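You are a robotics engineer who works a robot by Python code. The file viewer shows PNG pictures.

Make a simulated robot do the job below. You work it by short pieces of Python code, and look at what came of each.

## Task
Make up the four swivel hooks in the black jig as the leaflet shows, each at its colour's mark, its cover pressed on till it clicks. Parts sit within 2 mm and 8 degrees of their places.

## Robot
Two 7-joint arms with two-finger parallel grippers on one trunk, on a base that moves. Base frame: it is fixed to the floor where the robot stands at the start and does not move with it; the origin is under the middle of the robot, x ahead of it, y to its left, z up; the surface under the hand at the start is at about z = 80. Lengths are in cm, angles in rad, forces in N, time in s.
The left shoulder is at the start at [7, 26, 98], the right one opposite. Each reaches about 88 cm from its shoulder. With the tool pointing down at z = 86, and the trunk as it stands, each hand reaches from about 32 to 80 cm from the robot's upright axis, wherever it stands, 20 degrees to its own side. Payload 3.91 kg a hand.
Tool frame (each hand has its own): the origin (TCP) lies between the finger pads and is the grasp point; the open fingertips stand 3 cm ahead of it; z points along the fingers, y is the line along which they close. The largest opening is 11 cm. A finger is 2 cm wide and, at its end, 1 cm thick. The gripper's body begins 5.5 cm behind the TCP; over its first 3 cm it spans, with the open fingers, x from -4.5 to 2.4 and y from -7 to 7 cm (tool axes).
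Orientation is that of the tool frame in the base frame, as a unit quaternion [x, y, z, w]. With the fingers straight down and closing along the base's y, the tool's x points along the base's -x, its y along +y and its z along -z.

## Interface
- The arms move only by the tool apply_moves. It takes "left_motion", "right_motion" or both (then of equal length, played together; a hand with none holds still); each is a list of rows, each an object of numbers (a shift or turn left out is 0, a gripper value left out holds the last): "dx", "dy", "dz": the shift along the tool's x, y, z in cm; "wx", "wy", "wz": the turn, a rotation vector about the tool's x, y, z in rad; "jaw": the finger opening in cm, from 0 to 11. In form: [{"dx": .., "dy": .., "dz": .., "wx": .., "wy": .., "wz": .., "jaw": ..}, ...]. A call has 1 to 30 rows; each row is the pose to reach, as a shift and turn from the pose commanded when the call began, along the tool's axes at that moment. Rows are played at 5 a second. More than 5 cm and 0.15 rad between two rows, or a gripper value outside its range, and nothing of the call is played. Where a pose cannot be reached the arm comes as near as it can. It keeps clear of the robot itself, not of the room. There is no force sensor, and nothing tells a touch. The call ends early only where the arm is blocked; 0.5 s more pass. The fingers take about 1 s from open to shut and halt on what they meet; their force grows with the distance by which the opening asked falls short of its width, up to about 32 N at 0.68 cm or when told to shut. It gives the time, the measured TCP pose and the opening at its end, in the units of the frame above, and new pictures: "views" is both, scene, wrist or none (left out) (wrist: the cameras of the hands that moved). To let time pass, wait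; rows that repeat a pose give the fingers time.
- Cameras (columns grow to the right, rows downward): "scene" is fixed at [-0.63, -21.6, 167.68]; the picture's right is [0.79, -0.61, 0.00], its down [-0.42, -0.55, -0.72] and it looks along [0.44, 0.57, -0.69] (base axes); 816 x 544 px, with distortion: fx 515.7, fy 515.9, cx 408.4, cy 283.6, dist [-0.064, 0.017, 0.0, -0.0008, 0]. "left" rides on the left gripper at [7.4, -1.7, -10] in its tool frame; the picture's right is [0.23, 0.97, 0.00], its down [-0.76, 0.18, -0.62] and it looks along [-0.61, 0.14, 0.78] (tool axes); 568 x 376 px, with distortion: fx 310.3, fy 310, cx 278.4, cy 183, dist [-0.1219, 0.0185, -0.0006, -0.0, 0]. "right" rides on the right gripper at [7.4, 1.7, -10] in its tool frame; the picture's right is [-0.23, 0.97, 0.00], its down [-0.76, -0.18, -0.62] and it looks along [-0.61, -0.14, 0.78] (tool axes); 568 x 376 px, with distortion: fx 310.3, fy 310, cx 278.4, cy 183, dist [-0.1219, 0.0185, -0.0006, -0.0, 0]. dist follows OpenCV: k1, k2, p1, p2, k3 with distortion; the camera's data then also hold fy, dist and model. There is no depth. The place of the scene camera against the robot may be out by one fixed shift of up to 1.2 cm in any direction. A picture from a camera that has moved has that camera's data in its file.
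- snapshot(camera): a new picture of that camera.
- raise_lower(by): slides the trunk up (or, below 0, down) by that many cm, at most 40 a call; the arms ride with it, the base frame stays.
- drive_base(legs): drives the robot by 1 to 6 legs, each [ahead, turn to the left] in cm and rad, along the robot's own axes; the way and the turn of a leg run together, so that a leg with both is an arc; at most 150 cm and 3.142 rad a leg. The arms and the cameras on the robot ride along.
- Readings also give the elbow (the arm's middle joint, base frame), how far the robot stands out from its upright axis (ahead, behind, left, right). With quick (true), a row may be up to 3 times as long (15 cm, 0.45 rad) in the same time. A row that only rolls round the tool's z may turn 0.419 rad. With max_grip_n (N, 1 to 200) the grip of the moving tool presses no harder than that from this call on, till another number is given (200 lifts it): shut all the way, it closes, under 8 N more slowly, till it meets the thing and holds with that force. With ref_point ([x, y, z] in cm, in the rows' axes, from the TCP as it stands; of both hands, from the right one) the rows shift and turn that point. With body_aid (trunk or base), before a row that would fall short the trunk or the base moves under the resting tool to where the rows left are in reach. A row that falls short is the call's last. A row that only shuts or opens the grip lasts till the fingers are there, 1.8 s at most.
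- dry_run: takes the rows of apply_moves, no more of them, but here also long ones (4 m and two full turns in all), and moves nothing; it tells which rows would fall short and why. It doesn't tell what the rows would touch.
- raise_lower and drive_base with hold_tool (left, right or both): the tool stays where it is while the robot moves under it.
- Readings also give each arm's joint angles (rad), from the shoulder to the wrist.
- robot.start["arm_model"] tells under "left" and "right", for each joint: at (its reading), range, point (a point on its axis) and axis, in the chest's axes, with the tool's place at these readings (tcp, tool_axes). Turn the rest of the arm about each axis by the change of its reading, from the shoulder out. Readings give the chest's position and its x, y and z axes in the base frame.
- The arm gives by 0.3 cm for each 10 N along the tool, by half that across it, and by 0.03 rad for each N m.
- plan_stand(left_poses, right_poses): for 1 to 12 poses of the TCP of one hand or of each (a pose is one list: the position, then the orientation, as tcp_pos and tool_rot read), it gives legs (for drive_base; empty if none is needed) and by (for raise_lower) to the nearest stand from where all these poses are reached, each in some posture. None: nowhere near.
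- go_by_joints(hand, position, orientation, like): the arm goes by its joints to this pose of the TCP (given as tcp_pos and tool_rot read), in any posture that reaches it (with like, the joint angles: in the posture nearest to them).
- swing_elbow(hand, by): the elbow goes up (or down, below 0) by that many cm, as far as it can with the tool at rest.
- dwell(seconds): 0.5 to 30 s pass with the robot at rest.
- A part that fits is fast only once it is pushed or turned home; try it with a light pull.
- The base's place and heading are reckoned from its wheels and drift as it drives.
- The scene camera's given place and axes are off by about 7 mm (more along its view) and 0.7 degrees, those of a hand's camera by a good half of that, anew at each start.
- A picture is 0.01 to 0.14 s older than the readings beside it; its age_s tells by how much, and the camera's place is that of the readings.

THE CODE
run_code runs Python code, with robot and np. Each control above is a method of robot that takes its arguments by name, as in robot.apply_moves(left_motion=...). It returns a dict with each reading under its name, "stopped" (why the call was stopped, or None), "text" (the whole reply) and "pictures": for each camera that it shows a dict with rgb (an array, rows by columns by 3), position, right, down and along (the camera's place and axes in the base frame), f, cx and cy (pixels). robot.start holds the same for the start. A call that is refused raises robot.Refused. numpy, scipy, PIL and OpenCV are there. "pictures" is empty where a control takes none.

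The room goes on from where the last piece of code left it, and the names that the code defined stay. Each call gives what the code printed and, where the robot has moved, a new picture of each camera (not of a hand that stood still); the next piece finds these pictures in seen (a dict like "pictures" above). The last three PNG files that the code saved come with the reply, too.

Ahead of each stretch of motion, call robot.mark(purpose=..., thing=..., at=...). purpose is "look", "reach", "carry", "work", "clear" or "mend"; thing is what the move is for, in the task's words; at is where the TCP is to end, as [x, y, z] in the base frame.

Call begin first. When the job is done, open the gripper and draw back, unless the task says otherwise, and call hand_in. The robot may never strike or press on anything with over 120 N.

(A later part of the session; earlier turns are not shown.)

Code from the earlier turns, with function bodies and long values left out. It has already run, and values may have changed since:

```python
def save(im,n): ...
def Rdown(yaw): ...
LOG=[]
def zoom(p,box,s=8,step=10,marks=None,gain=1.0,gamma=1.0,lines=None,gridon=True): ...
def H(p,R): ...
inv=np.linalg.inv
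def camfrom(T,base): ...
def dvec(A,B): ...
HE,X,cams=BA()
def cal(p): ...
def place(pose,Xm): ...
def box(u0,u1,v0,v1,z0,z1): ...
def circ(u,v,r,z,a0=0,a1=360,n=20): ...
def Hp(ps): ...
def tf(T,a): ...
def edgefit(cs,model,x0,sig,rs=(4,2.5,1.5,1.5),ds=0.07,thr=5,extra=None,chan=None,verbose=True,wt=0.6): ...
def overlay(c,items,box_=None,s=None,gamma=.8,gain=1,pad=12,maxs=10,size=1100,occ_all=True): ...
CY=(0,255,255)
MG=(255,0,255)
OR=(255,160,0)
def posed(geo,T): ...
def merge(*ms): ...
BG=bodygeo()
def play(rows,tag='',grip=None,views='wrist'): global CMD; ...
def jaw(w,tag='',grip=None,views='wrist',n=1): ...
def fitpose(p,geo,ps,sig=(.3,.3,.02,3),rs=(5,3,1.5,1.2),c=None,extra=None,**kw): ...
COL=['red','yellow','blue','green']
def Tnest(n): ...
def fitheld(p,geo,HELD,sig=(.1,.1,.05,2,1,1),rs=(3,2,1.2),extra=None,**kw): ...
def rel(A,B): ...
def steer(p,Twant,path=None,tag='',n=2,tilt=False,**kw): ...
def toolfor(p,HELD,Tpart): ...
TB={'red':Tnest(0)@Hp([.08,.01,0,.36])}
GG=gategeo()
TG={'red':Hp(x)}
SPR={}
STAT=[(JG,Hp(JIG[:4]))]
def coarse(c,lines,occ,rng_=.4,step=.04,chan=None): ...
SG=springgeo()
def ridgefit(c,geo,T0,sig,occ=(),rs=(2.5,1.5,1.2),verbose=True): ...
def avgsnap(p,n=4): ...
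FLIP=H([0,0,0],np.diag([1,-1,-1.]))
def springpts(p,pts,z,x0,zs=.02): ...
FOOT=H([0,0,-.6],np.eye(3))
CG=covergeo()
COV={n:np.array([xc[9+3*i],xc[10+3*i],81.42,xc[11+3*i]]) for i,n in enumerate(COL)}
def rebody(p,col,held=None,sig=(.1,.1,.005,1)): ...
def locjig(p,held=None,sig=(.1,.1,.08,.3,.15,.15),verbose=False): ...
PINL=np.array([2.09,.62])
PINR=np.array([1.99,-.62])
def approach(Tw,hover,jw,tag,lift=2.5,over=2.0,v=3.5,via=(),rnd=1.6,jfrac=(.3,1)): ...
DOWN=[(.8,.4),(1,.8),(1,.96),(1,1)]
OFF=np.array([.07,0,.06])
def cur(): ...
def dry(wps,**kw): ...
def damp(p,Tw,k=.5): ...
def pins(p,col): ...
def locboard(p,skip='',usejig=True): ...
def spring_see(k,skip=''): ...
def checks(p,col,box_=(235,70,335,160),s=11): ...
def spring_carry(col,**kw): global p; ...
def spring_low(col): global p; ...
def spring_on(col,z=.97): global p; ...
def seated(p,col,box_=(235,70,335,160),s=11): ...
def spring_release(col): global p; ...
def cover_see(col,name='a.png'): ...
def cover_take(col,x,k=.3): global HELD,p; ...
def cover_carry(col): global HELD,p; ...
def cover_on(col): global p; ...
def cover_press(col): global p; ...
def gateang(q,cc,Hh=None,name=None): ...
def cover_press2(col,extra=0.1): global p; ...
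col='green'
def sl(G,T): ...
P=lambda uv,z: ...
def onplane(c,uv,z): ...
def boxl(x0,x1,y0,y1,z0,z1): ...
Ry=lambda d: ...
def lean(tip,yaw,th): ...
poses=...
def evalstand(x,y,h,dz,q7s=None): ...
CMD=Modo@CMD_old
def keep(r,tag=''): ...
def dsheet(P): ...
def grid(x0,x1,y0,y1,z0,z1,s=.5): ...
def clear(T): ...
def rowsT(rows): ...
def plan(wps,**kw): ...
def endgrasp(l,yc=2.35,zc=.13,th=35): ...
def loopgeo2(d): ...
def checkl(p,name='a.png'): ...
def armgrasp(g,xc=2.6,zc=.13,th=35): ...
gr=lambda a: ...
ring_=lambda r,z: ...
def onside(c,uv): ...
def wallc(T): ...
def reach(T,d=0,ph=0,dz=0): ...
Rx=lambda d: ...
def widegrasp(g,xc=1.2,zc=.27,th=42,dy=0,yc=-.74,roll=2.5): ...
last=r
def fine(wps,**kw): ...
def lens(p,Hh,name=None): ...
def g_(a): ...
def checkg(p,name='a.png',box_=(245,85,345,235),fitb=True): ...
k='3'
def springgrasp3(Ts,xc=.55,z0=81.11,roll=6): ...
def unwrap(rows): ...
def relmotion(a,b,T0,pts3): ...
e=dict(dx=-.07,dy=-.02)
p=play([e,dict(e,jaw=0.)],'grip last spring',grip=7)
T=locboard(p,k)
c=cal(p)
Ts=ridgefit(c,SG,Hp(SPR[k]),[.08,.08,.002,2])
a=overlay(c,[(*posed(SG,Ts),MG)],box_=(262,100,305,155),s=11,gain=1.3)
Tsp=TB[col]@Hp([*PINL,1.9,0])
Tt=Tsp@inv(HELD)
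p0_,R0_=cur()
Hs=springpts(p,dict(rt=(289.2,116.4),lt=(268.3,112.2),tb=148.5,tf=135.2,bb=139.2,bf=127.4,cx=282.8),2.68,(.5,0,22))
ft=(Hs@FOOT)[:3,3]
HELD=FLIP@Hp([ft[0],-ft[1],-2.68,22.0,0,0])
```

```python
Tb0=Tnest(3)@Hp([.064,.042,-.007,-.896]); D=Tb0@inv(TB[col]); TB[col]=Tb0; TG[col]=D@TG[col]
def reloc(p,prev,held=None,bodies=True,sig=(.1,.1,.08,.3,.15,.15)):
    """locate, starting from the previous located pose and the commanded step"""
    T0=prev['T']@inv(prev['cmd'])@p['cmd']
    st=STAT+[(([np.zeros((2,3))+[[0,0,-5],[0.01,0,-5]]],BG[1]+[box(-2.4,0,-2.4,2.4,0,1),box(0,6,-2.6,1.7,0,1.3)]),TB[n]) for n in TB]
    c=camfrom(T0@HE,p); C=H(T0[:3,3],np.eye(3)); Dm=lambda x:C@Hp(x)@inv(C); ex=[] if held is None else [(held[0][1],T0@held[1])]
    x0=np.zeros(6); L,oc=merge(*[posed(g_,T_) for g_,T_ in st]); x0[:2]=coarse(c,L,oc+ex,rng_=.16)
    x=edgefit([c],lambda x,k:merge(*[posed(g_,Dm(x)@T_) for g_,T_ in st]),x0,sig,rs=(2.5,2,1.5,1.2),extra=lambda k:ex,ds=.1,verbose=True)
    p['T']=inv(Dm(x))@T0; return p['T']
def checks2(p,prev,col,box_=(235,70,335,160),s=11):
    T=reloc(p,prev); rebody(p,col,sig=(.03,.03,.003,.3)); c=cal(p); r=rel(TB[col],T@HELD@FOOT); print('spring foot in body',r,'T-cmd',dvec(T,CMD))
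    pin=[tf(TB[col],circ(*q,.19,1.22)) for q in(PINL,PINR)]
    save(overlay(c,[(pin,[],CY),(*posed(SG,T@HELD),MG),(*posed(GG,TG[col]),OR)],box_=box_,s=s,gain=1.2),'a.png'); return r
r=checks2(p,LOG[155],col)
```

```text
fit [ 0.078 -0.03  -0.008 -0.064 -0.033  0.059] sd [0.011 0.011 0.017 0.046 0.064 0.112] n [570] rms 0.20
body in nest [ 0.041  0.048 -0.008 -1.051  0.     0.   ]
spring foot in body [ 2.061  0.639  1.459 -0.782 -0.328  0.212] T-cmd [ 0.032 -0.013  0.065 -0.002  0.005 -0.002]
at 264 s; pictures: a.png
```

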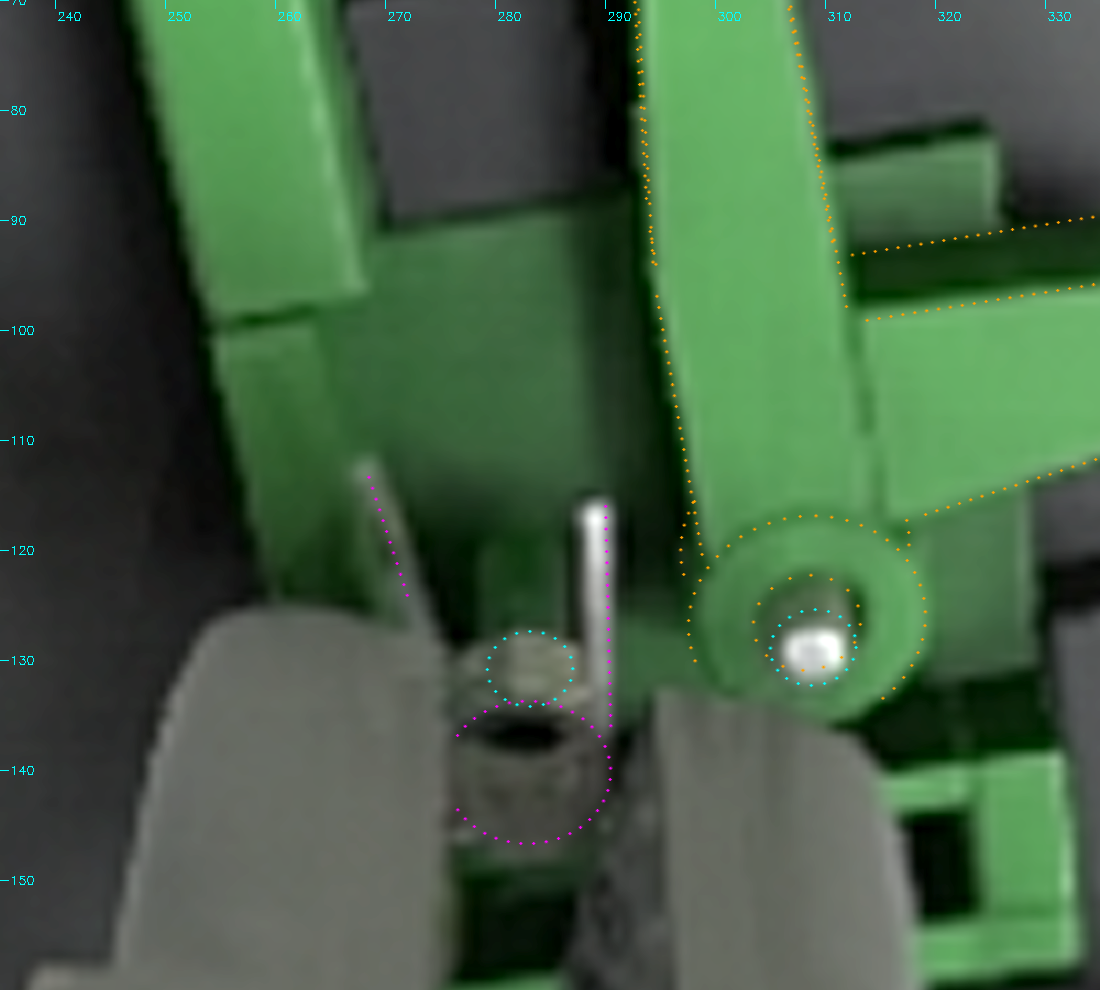

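```python
prev=p
p=steer(p,damp(p,toolfor(p,HELD@FOOT,TB[col]@Hp([*PINL,.99,-1])),.3),path=[(1,.1),(1,.35),(1,.7),(1,1)],tag='spring on'); avgsnap(p,3)
r=checks2(p,prev,col)
```

```text
t 264.6 stopped None tcp [30.48, 20.03, 85.54] yaw 165.07 z [-0.003, -0.0077, -1.0] jaw 0.76 q [0.438, 2.187, -0.412, 2.409, -1.197, 0.436, -0.405] chest z 97.71
   #157 meas-cmd [ 0.024 -0.062  0.2   -0.004  0.005  0.002]
fit [ 0.153  0.071  0.152 -0.184 -0.013  0.335] sd [0.01  0.01  0.016 0.052 0.069 0.114] n [492] rms 0.31
body in nest [-0.052  0.031 -0.008 -1.539  0.     0.   ]
spring foot in body [ 2.026  0.604  0.84  -0.329 -0.356 -0.122] T-cmd [-0.122 -0.086 -0.088 -0.002 -0.001  0.001]
at 265 s; pictures: scene, left, a.png
```

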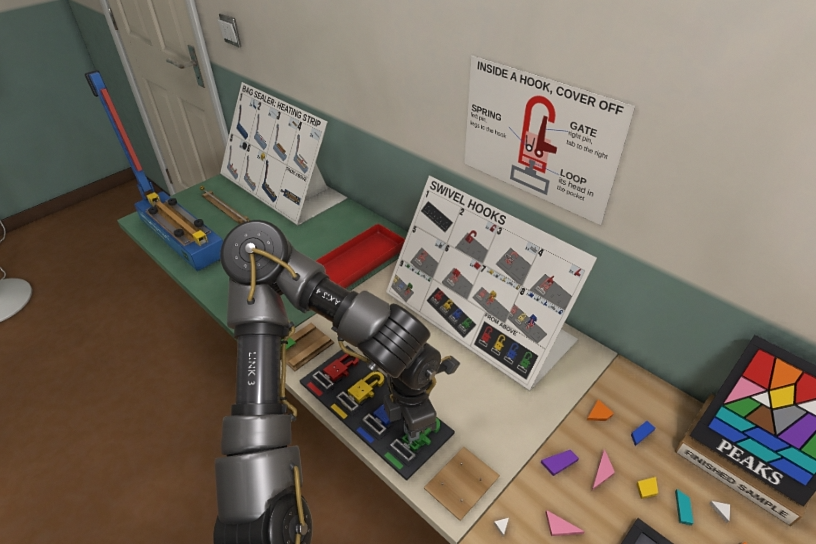

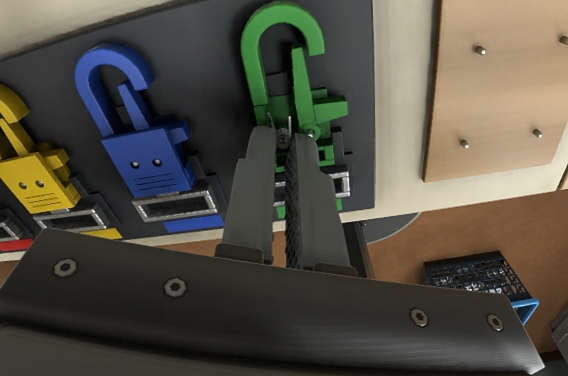

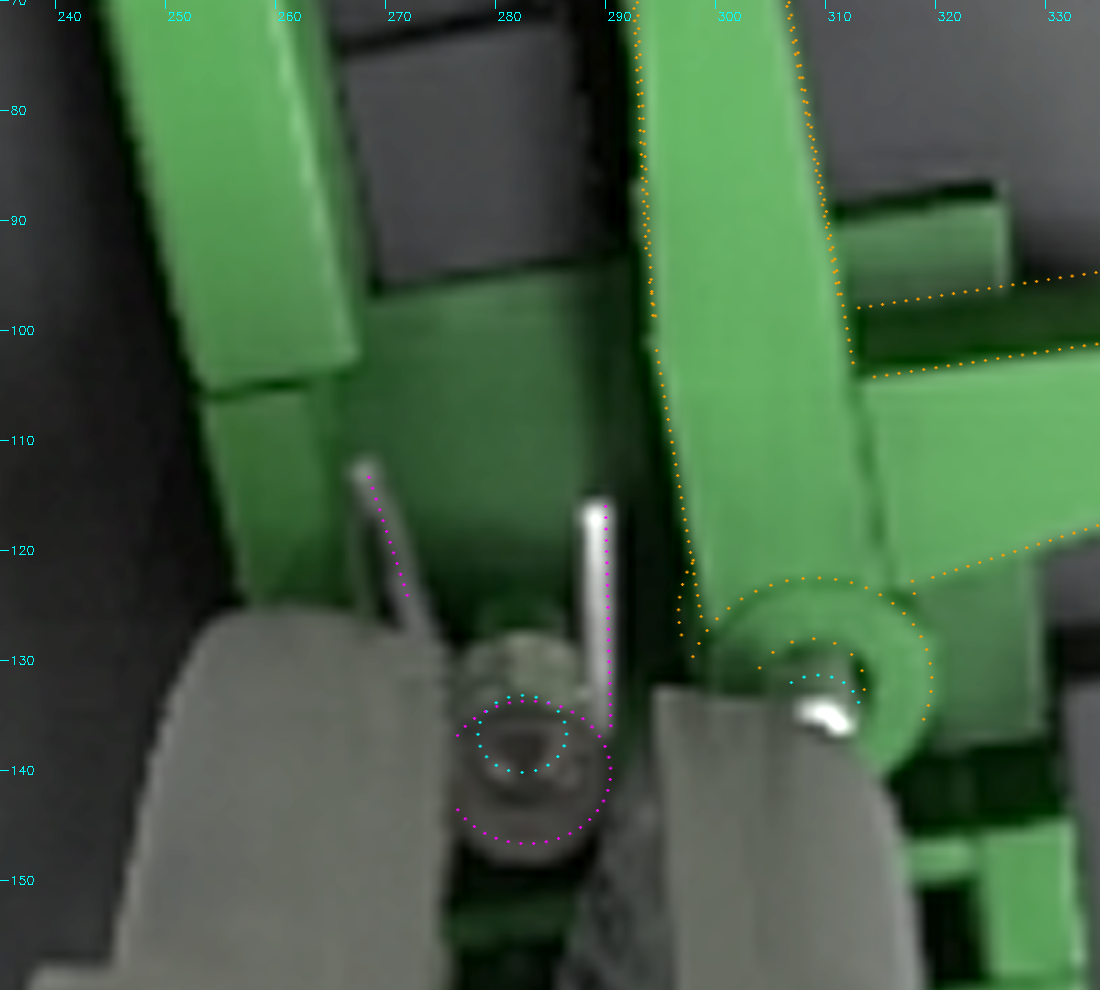

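```python
Tb0=Tnest(3)@Hp([.05,.045,-.007,-1.0]); D=Tb0@inv(TB[col]); TB[col]=Tb0; TG[col]=D@TG[col]
robot.mark(purpose='clear',thing='spring',at=(cur()[0]+[0,0,3]).tolist())
p=jaw(1.3,'spring released'); avgsnap(p,4)
T0=LOG[156]['T']@inv(LOG[156]['cmd'])@p['cmd']; c=camfrom(T0@HE,p); C=H(T0[:3,3],np.eye(3)); Dm=lambda x:C@Hp(x)@inv(C)
x=edgefit([c],lambda x,k:merge(posed(BG,Dm(x)@TB[col]),posed(GG,Dm(x)@TG[col])),np.zeros(4),(.1,.1,.05,.5),rs=(3,2,1.2)); p['T']=inv(Dm(x))@T0; c=cal(p)
Ts=ridgefit(c,SG,TB[col]@Hp([*PINL,.85,0]),[.05,.05,.02,4],occ=[(BG[1],TB[col])]); print('spring top in body',rel(TB[col],Ts))
save(overlay(c,[(*posed(SG,Ts),MG),(*posed(GG,TG[col]),OR),(*posed(BG,TB[col]),CY)],box_=(235,70,335,160),s=11,gain=1.2),'a.png')
save(np.hstack([zoom(p,(250,85,330,160),8,gain=1.4),zoom(LOG[106],(250,85,330,160),8,gain=1.3)]),'b.png')
```

```text
t 266.0 stopped None tcp [30.51, 20.0, 85.55] yaw 164.48 z [-0.0028, -0.0057, -1.0] jaw 1.29 q [0.436, 2.187, -0.41, 2.407, -1.197, 0.438, -0.415] chest z 97.71
   #158 meas-cmd [ 0.054 -0.092  0.21  -0.002  0.005 -0.008]
fit [-0.114  0.025 -0.023  0.45 ] sd [0.005 0.004 0.012 0.068] n [599] rms 0.25
ridge [ 0.018 -0.001 -0.003 -0.919] n 73 rms 0.18
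spring top in body [ 2.108  0.619  0.847 -0.919  0.     0.   ]
at 266 s; pictures: scene, left, a.png, b.png
```

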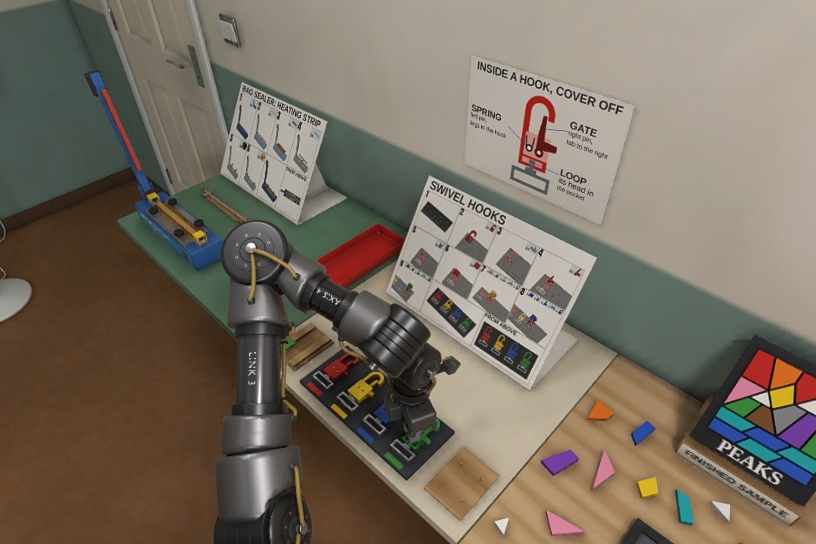

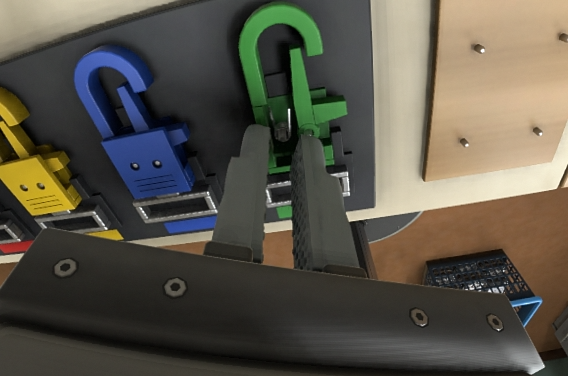

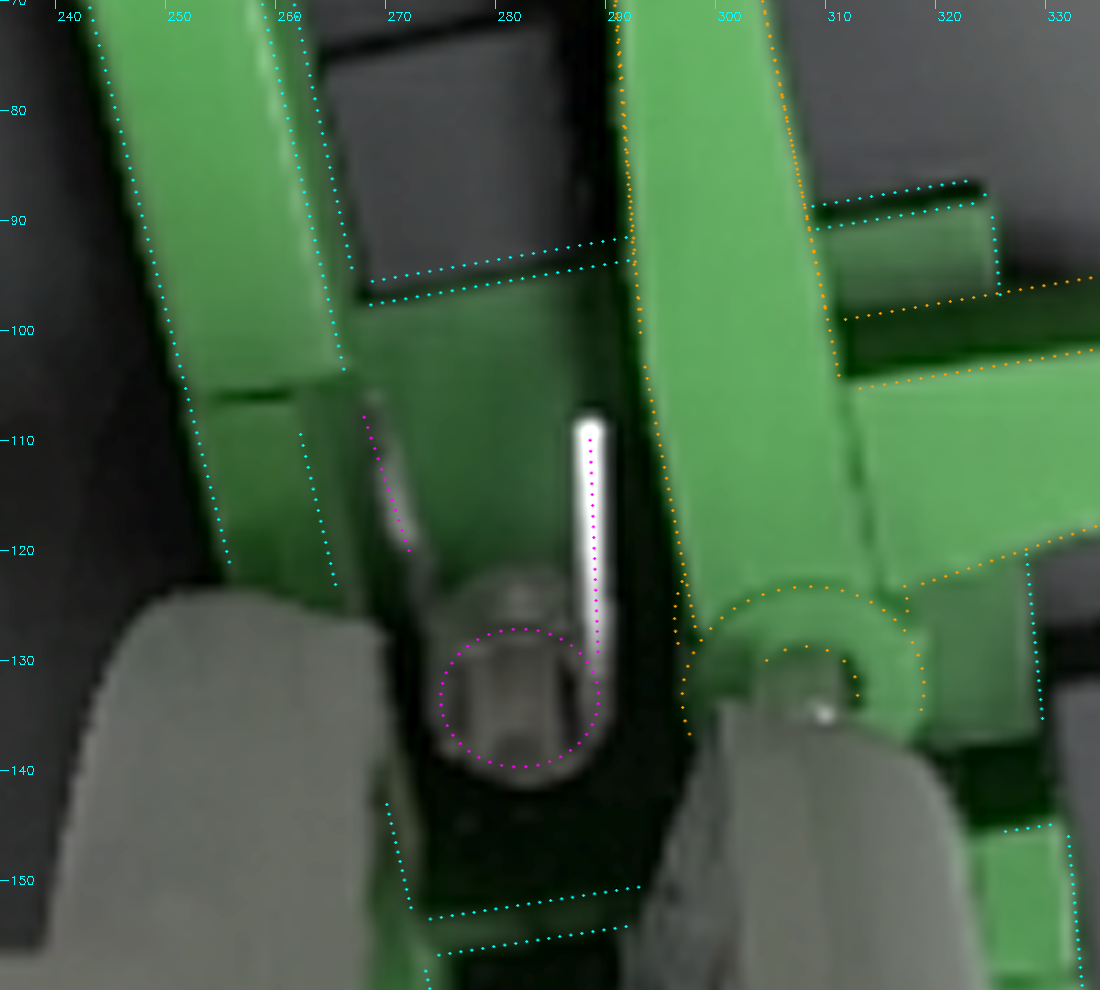

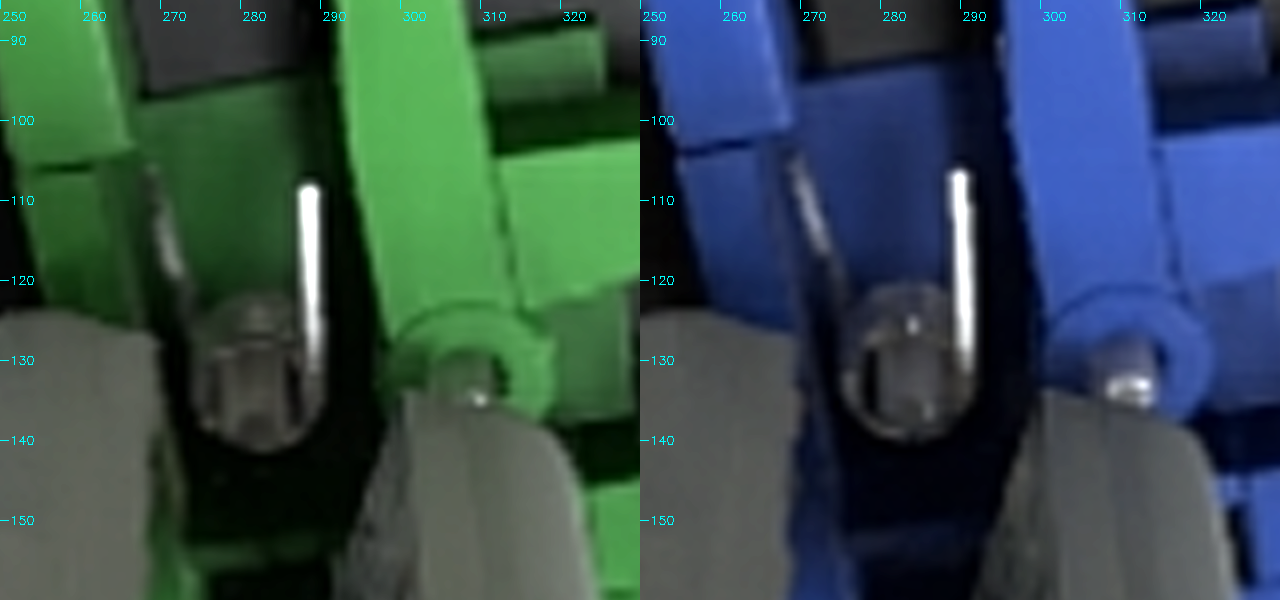

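```python
def covergrasp(cv,dz=0,xg=1.8): 
    g=place(cv,[xg,0,0])[0]; g[2]=cv[2]+2.95+dz; return H(g,Rdown(cv[3]-180))
Tw=covergrasp(COV[col],.08); print(Tw[:3,3]); p0_,R0_=cur()
for off in ([0,0,0],[0,1,0],[-1,1,0],[0,2,0]):
    dry([(p0_+[0,0,1.8],R0_),(Tw[:3,3]+[0,0,2.8],Tw[:3,:3]),(Tw[:3,3]+off,Tw[:3,:3])],v=2.8,rnd=1.2)
q0=np.array([0.77,2.5,-1.4,1.76,-1.0,.5,-1.2])
print([reach(Tw,*a) for a in((0,0,0),(0,0,6),(0,0,10),(0,.055,0),(-4,.055,0))])
q0=np.array(last['left_joint angles']); print([reach(poses['Hc'],*a) for a in((0,0,0),(0,0,6),(0,0,10),(0,.055,0),(-4,.055,0))])
```

```text
[22.329 55.44  84.45 ]
16 every row is in reach
16 every row is in reach
16 every row is in reach
16 every row is in reach
['0.2/0.01', '0.0/0.08', '0.0/0.15', '0.0/0.05', '0.0/0.10']
['0.0/0.12', '0.0/0.09', '0.0/0.10', '0.0/0.14', '0.0/0.24']
at 266 s; pictures: scene
```

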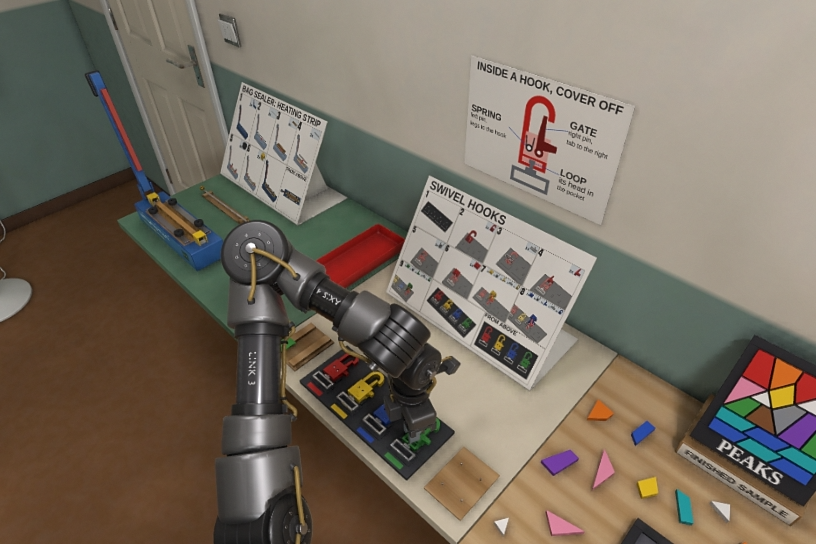

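```python
robot.mark(purpose='reach',thing='green cover',at=Tw[:3,3].tolist())
p=approach(Tw,1.0,4.1,'over green cover',lift=1.9,over=1.8,v=2.8,rnd=1.2); avgsnap(p,2)
x=cover_see(col)
```

```text
t 269.8 stopped None tcp [22.42, 55.43, 85.46] yaw -171.28 z [-0.0012, -0.0101, -0.9999] jaw 4.06 q [0.927, 2.552, -1.419, 1.691, -1.262, 0.499, -1.395] chest z 97.84
   #159 meas-cmd [ 0.251 -0.02   0.07  -0.006  0.003 -0.008]
fit [20.547 55.179 81.404  8.622] sd [0.009 0.006 0.018 0.148] n [326] rms 0.18
cover in tool [-1.956 -0.022  4.077] T-cmd [ 0.207  0.054  0.097 -0.006 -0.002 -0.008]
at 270 s; pictures: scene, left, a.png
```

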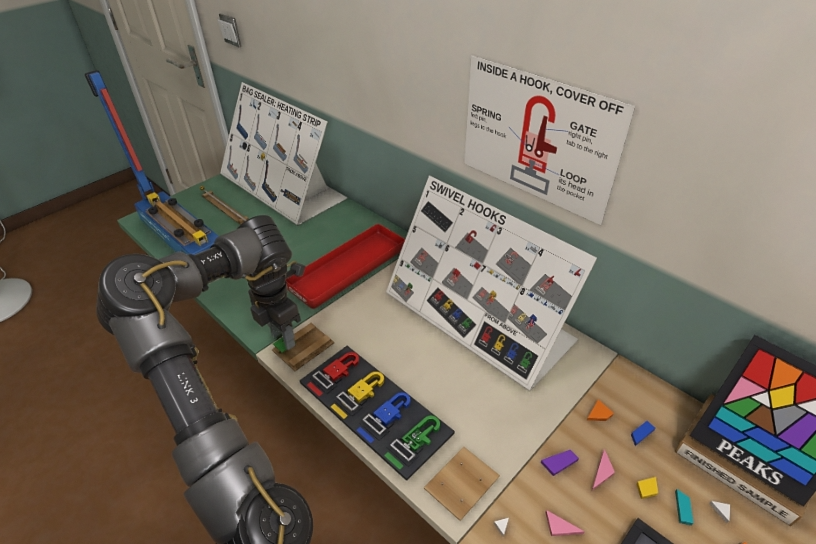

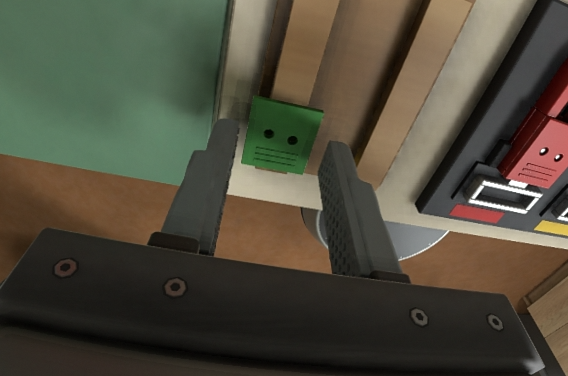

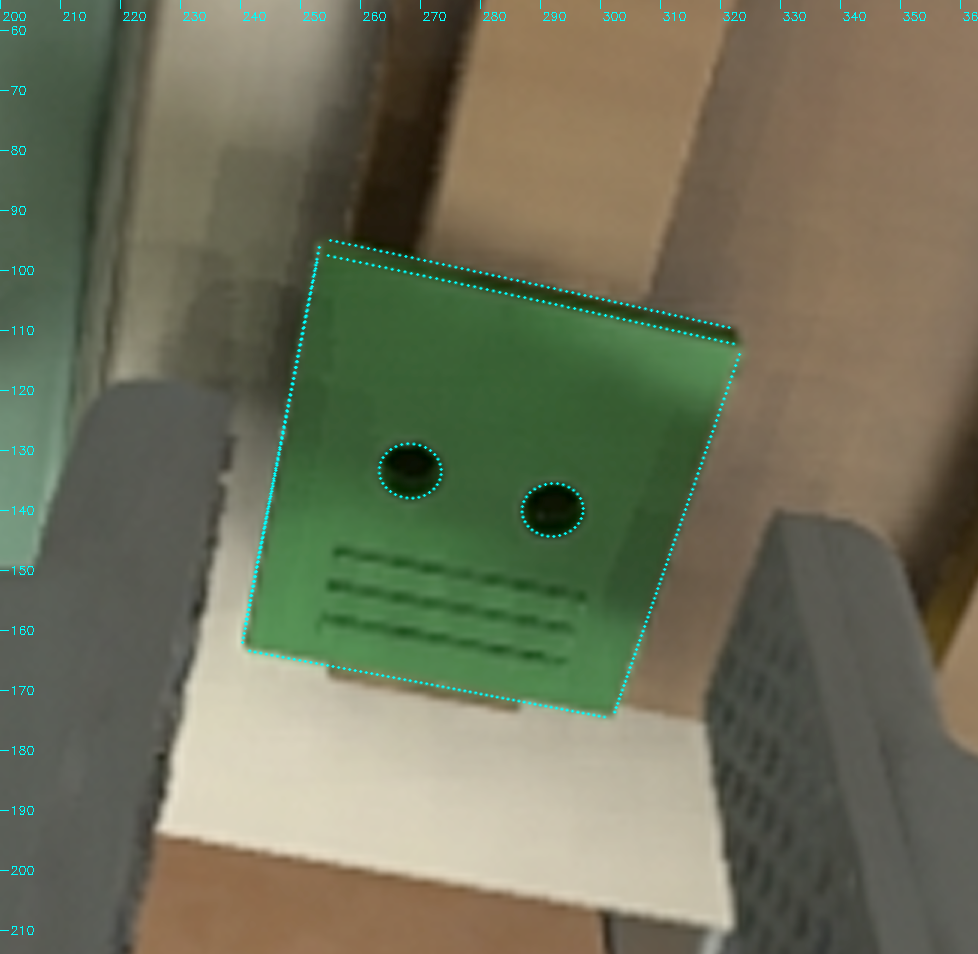

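```python
p=steer(p,damp(p,covergrasp(x,.08),.2),path=DOWN,tag='at cover'); avgsnap(p,2); x=cover_see(col)
print(fitheld(p,CG,inv(p['T'])@Hp(x),sig=(.15,.15,.15,2,.3,.3),verbose=False)[:3,3])
```

```text
t 270.9 stopped None tcp [22.2, 55.47, 84.37] yaw -171.17 z [-0.0014, -0.0081, -1.0] jaw 4.06 q [0.948, 2.548, -1.44, 1.705, -1.25, 0.476, -1.384] chest z 97.84
   #160 meas-cmd [ 0.145  0.049  0.032 -0.004  0.003 -0.005]
fit [20.56  55.192 81.427  8.702] sd [0.008 0.005 0.016 0.131] n [322] rms 0.17
cover in tool [-1.789  0.009  3.02 ] T-cmd [ 0.173  0.084  0.114 -0.004 -0.001 -0.007]
[-1.771  0.009  3.   ]
at 271 s; pictures: scene, left, a.png
```

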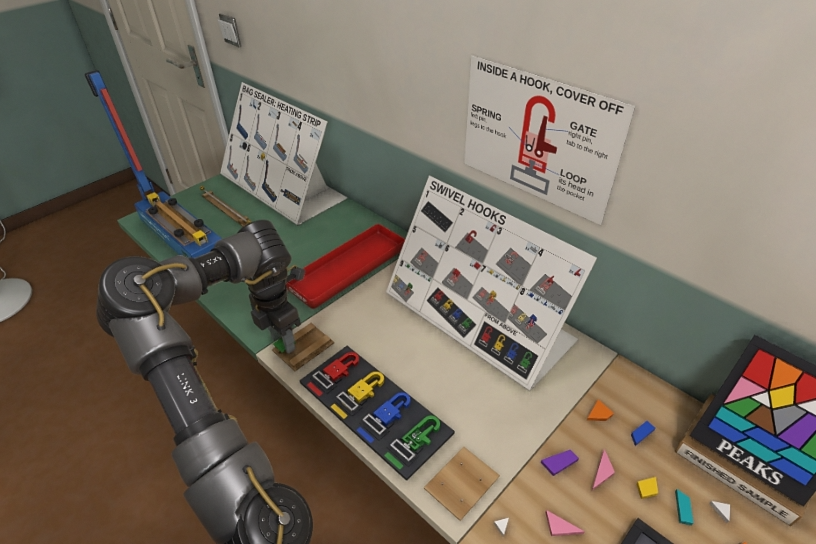

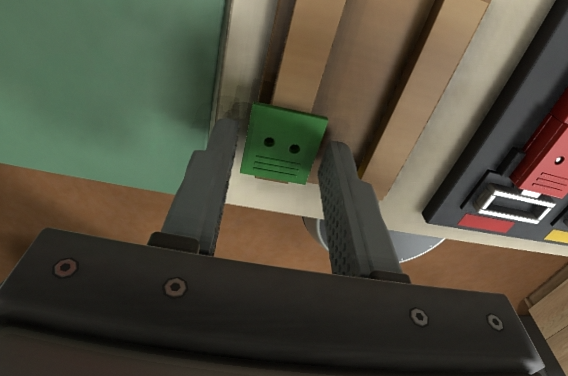

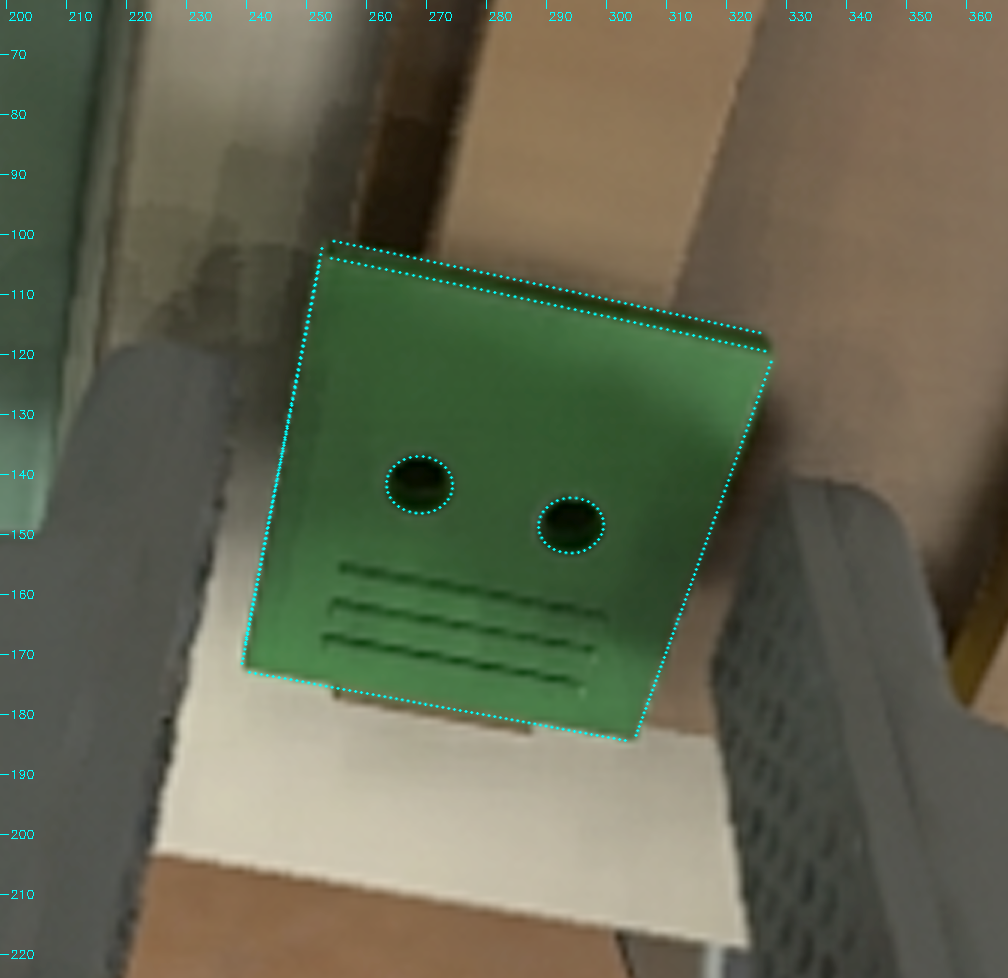

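```python
p=play([dict(dz=-.04),dict(dz=-.04,jaw=0.)],'grip cover',grip=12)
avgsnap(p,2)
T=locjig(p); x=fitpose(p,CG,x,sig=(.15,.15,.03,2),rs=(4,2,1.2)); HELD=inv(T)@Hp(x)
print(x, HELD[:3,3])
H2=fitheld(p,CG,HELD,sig=(.1,.1,.02,1,.3,.3),verbose=False); print('shift',rel(HELD,H2), H2[:3,3])
save(overlay(cal(p),[(*posed(CG,T@HELD),CY)],pad=40),'a.png')
```

```text
t 273.4 stopped None tcp [22.18, 55.46, 84.41] yaw -171.17 z [-0.0012, -0.0101, -0.9999] jaw 3.33 q [0.946, 2.548, -1.44, 1.703, -1.25, 0.48, -1.386] chest z 97.84
   #161 meas-cmd [ 0.125  0.039  0.032 -0.006  0.003 -0.005]
fit [20.565 55.186 81.416  8.98 ] sd [0.009 0.01  0.019 0.159] n [224] rms 0.16
[20.565 55.186 81.416  8.98 ] [-1.768  0.002  3.079]
shift [ 0.006  0.001  0.001 -0.005  0.041 -0.186] [-1.762  0.001  3.078]
at 273 s; pictures: scene, left, a.png
```

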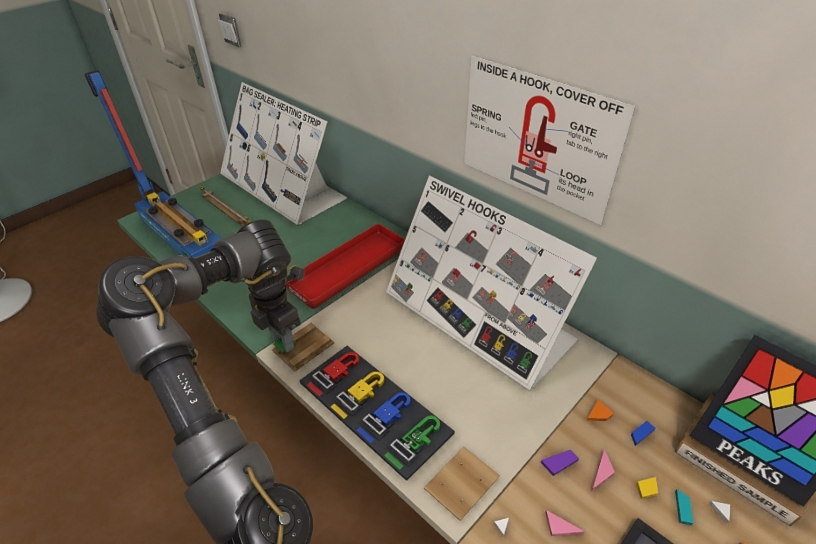

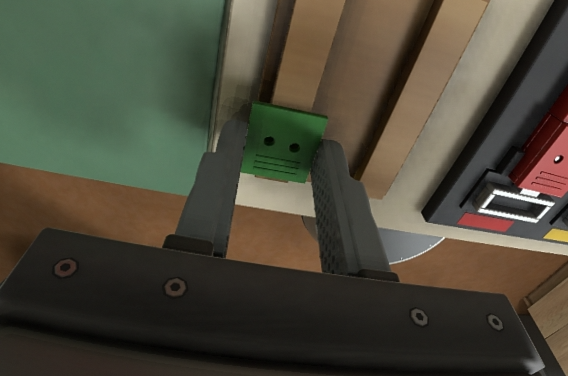

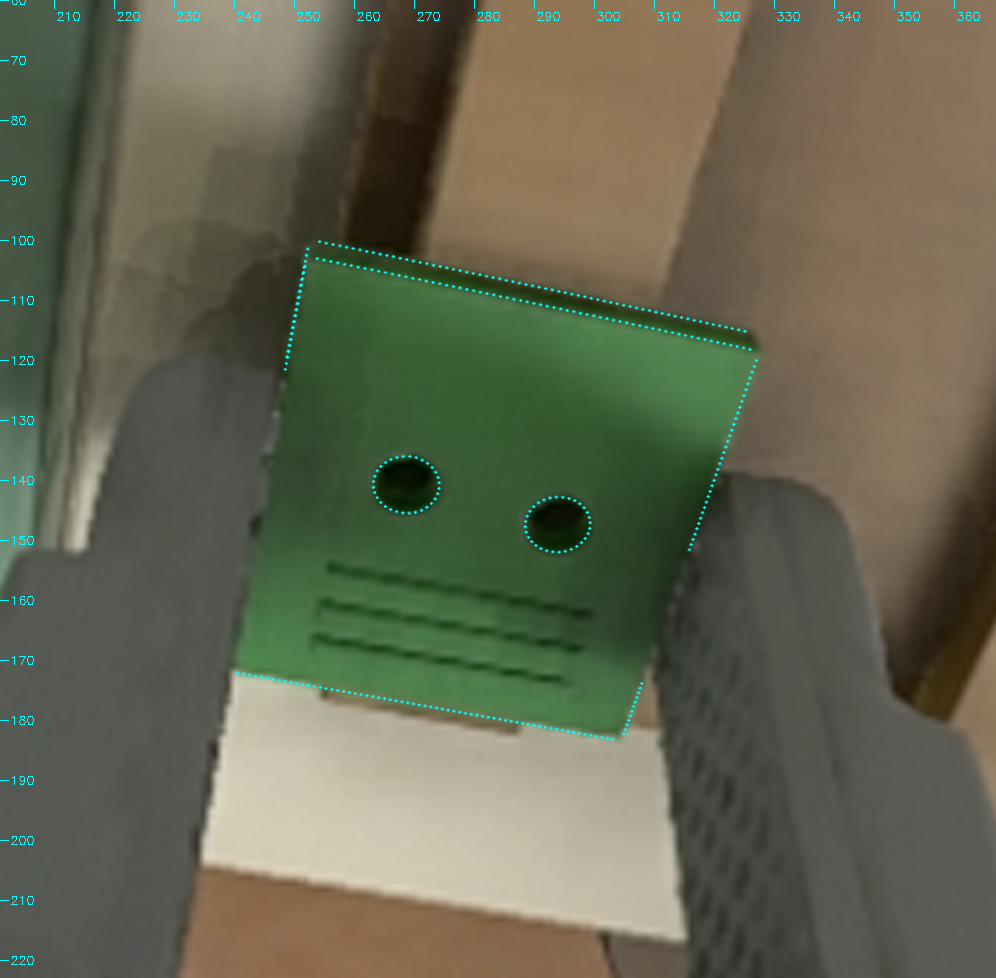

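```python
prev=p
r=cover_carry(col)
```

```text
t 278.0 stopped None tcp [30.77, 19.22, 85.76] yaw -172.20 z [0.0014, -0.0199, -0.9998] jaw 3.33 q [0.412, 2.192, -0.382, 2.405, -1.171, 0.442, 0.012] chest z 97.73
   #162 meas-cmd [ 0.054 -0.06   0.133 -0.005  0.004 -0.   ]
shift in hand [-0.003 -0.019  0.008  0.196 -0.008  0.312]
cover in body [ 0.001 -0.217  1.554  0.306 -0.371  0.596] T-cmd [ 0.112 -0.17   0.126 -0.003  0.006 -0.002]
at 278 s; pictures: scene, left, a.png
```

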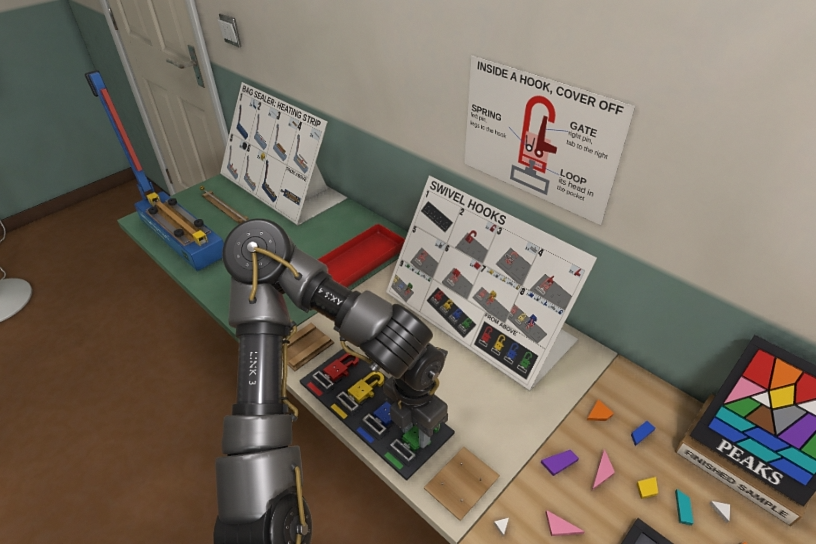

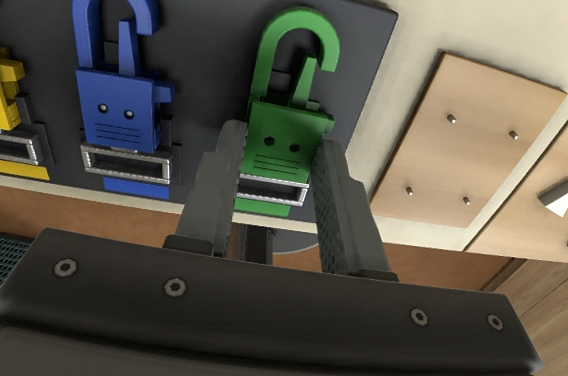

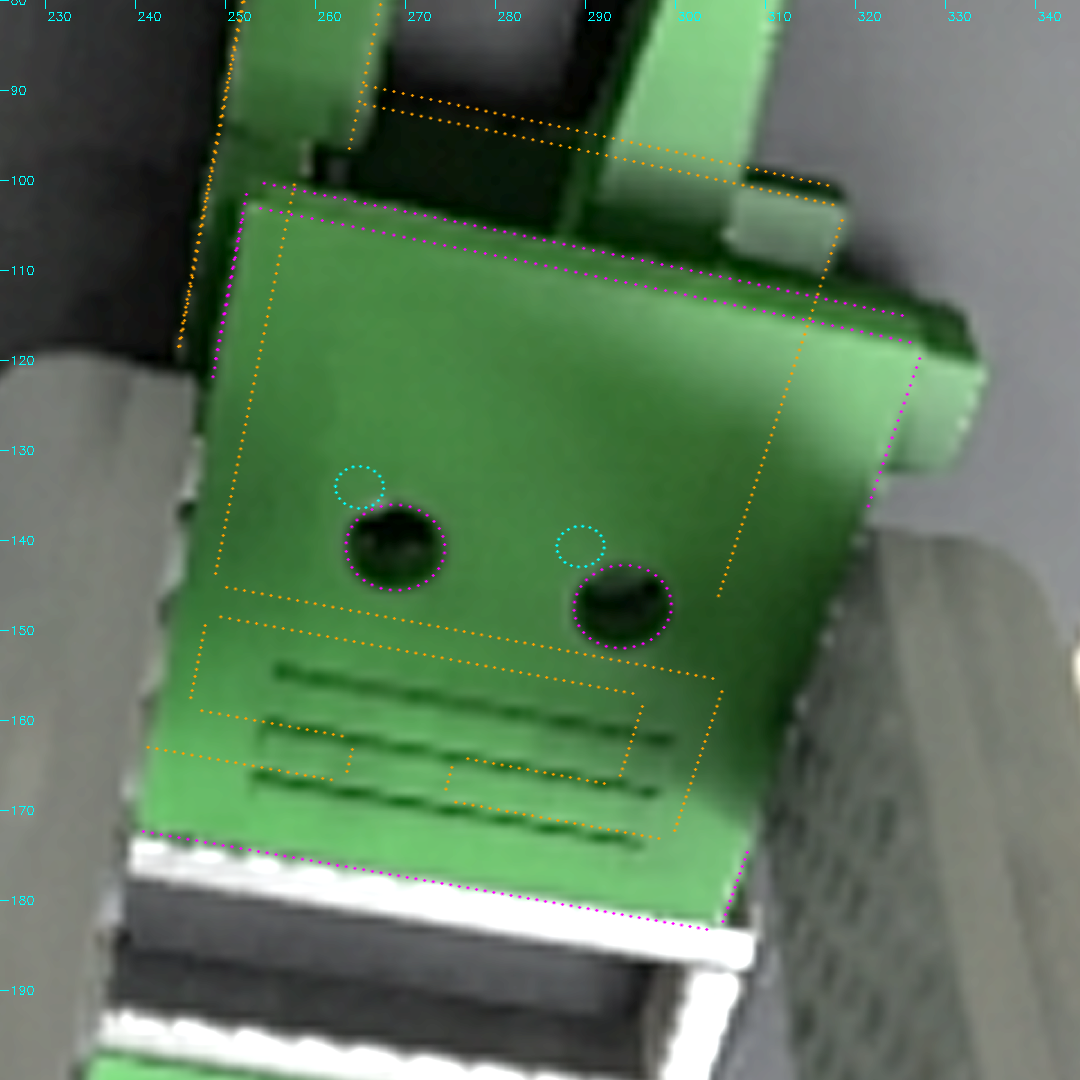

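```python
TB0=TB[col].copy(); TG0=TG[col].copy()
print('before',rel(Tnest(COL.index(col)),TB[col]))
rebody(p,col,(CG,HELD),sig=(.05,.08,.003,.5))
print('cover in body',rel(TB[col],p['T']@HELD))
save(overlay(cal(p),[(*posed(CG,p['T']@HELD),MG),(*posed(BG,TB[col]),OR),(*posed(GG,TG[col]),CY)],box_=(215,0,365,215),s=6,gain=1.4,occ_all=True),'a.png')
```

```text
before [ 0.05   0.045 -0.007 -1.     0.     0.   ]
body in nest [ 0.061  0.069 -0.007 -1.273  0.     0.   ]
cover in body [-0.009 -0.241  1.554  0.579 -0.371  0.596]
at 278 s; pictures: a.png
```

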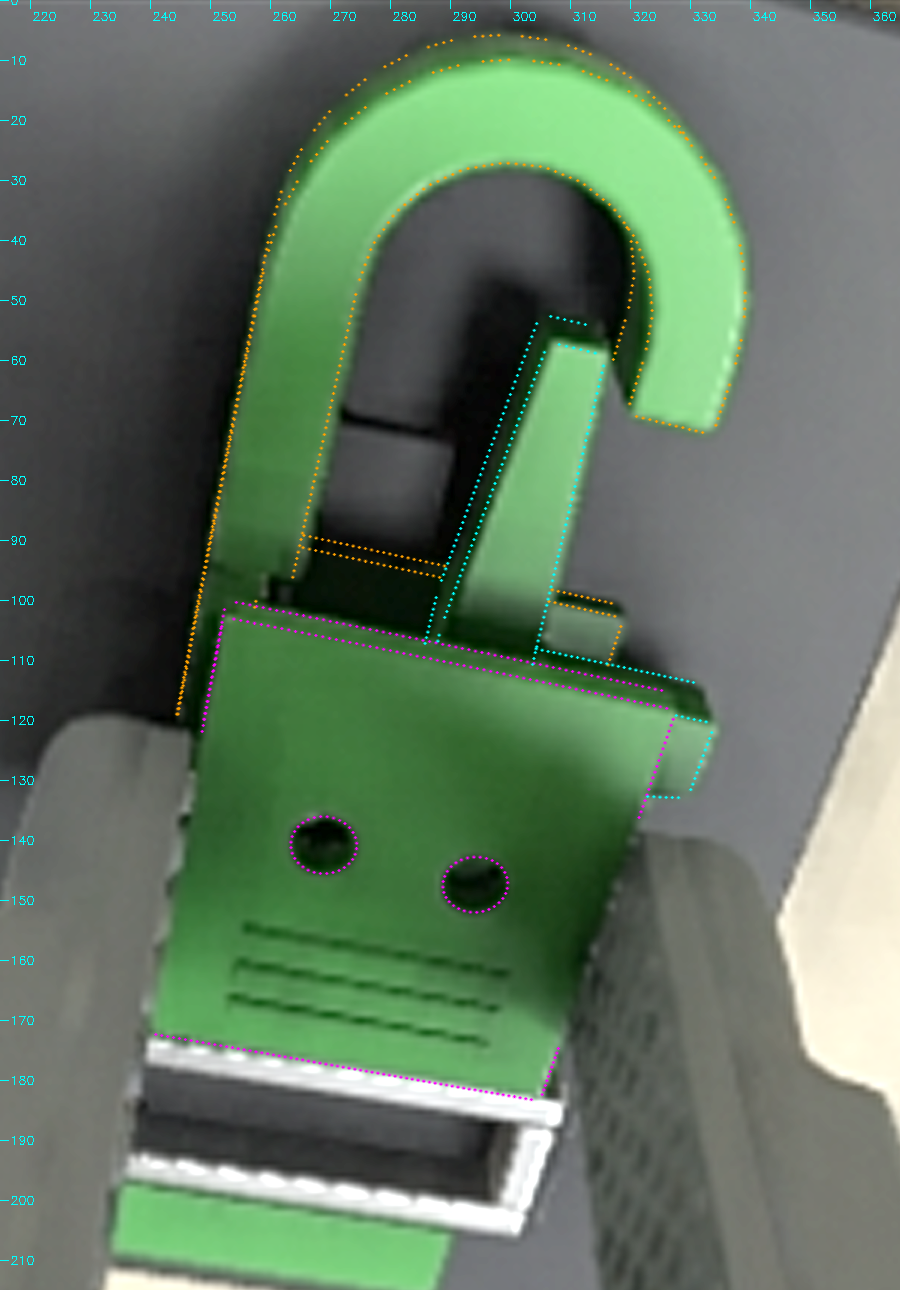

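```python
print('dev',p['T'][:3,3]-CMD[:3,3]-OFF)
prev=p
r=cover_on(col)
```

```text
dev [ 0.042 -0.17   0.066]
t 279.3 stopped None tcp [30.75, 19.54, 85.21] yaw -172.66 z [0.0029, -0.0138, -0.9999] jaw 3.33 q [0.412, 2.183, -0.396, 2.412, -1.173, 0.422, 0.005] chest z 97.73
   #163 meas-cmd [0.028 0.08  0.076 0.001 0.002 0.002]
shift in hand [ 0.01  -0.001  0.    -0.228 -0.155 -0.239]
cover in body [-0.    -0.027  1.051  0.215 -0.232  0.602] T-cmd [ 0.09  -0.155  0.116 -0.001  0.006  0.002]
at 279 s; pictures: scene, left, a.png
```

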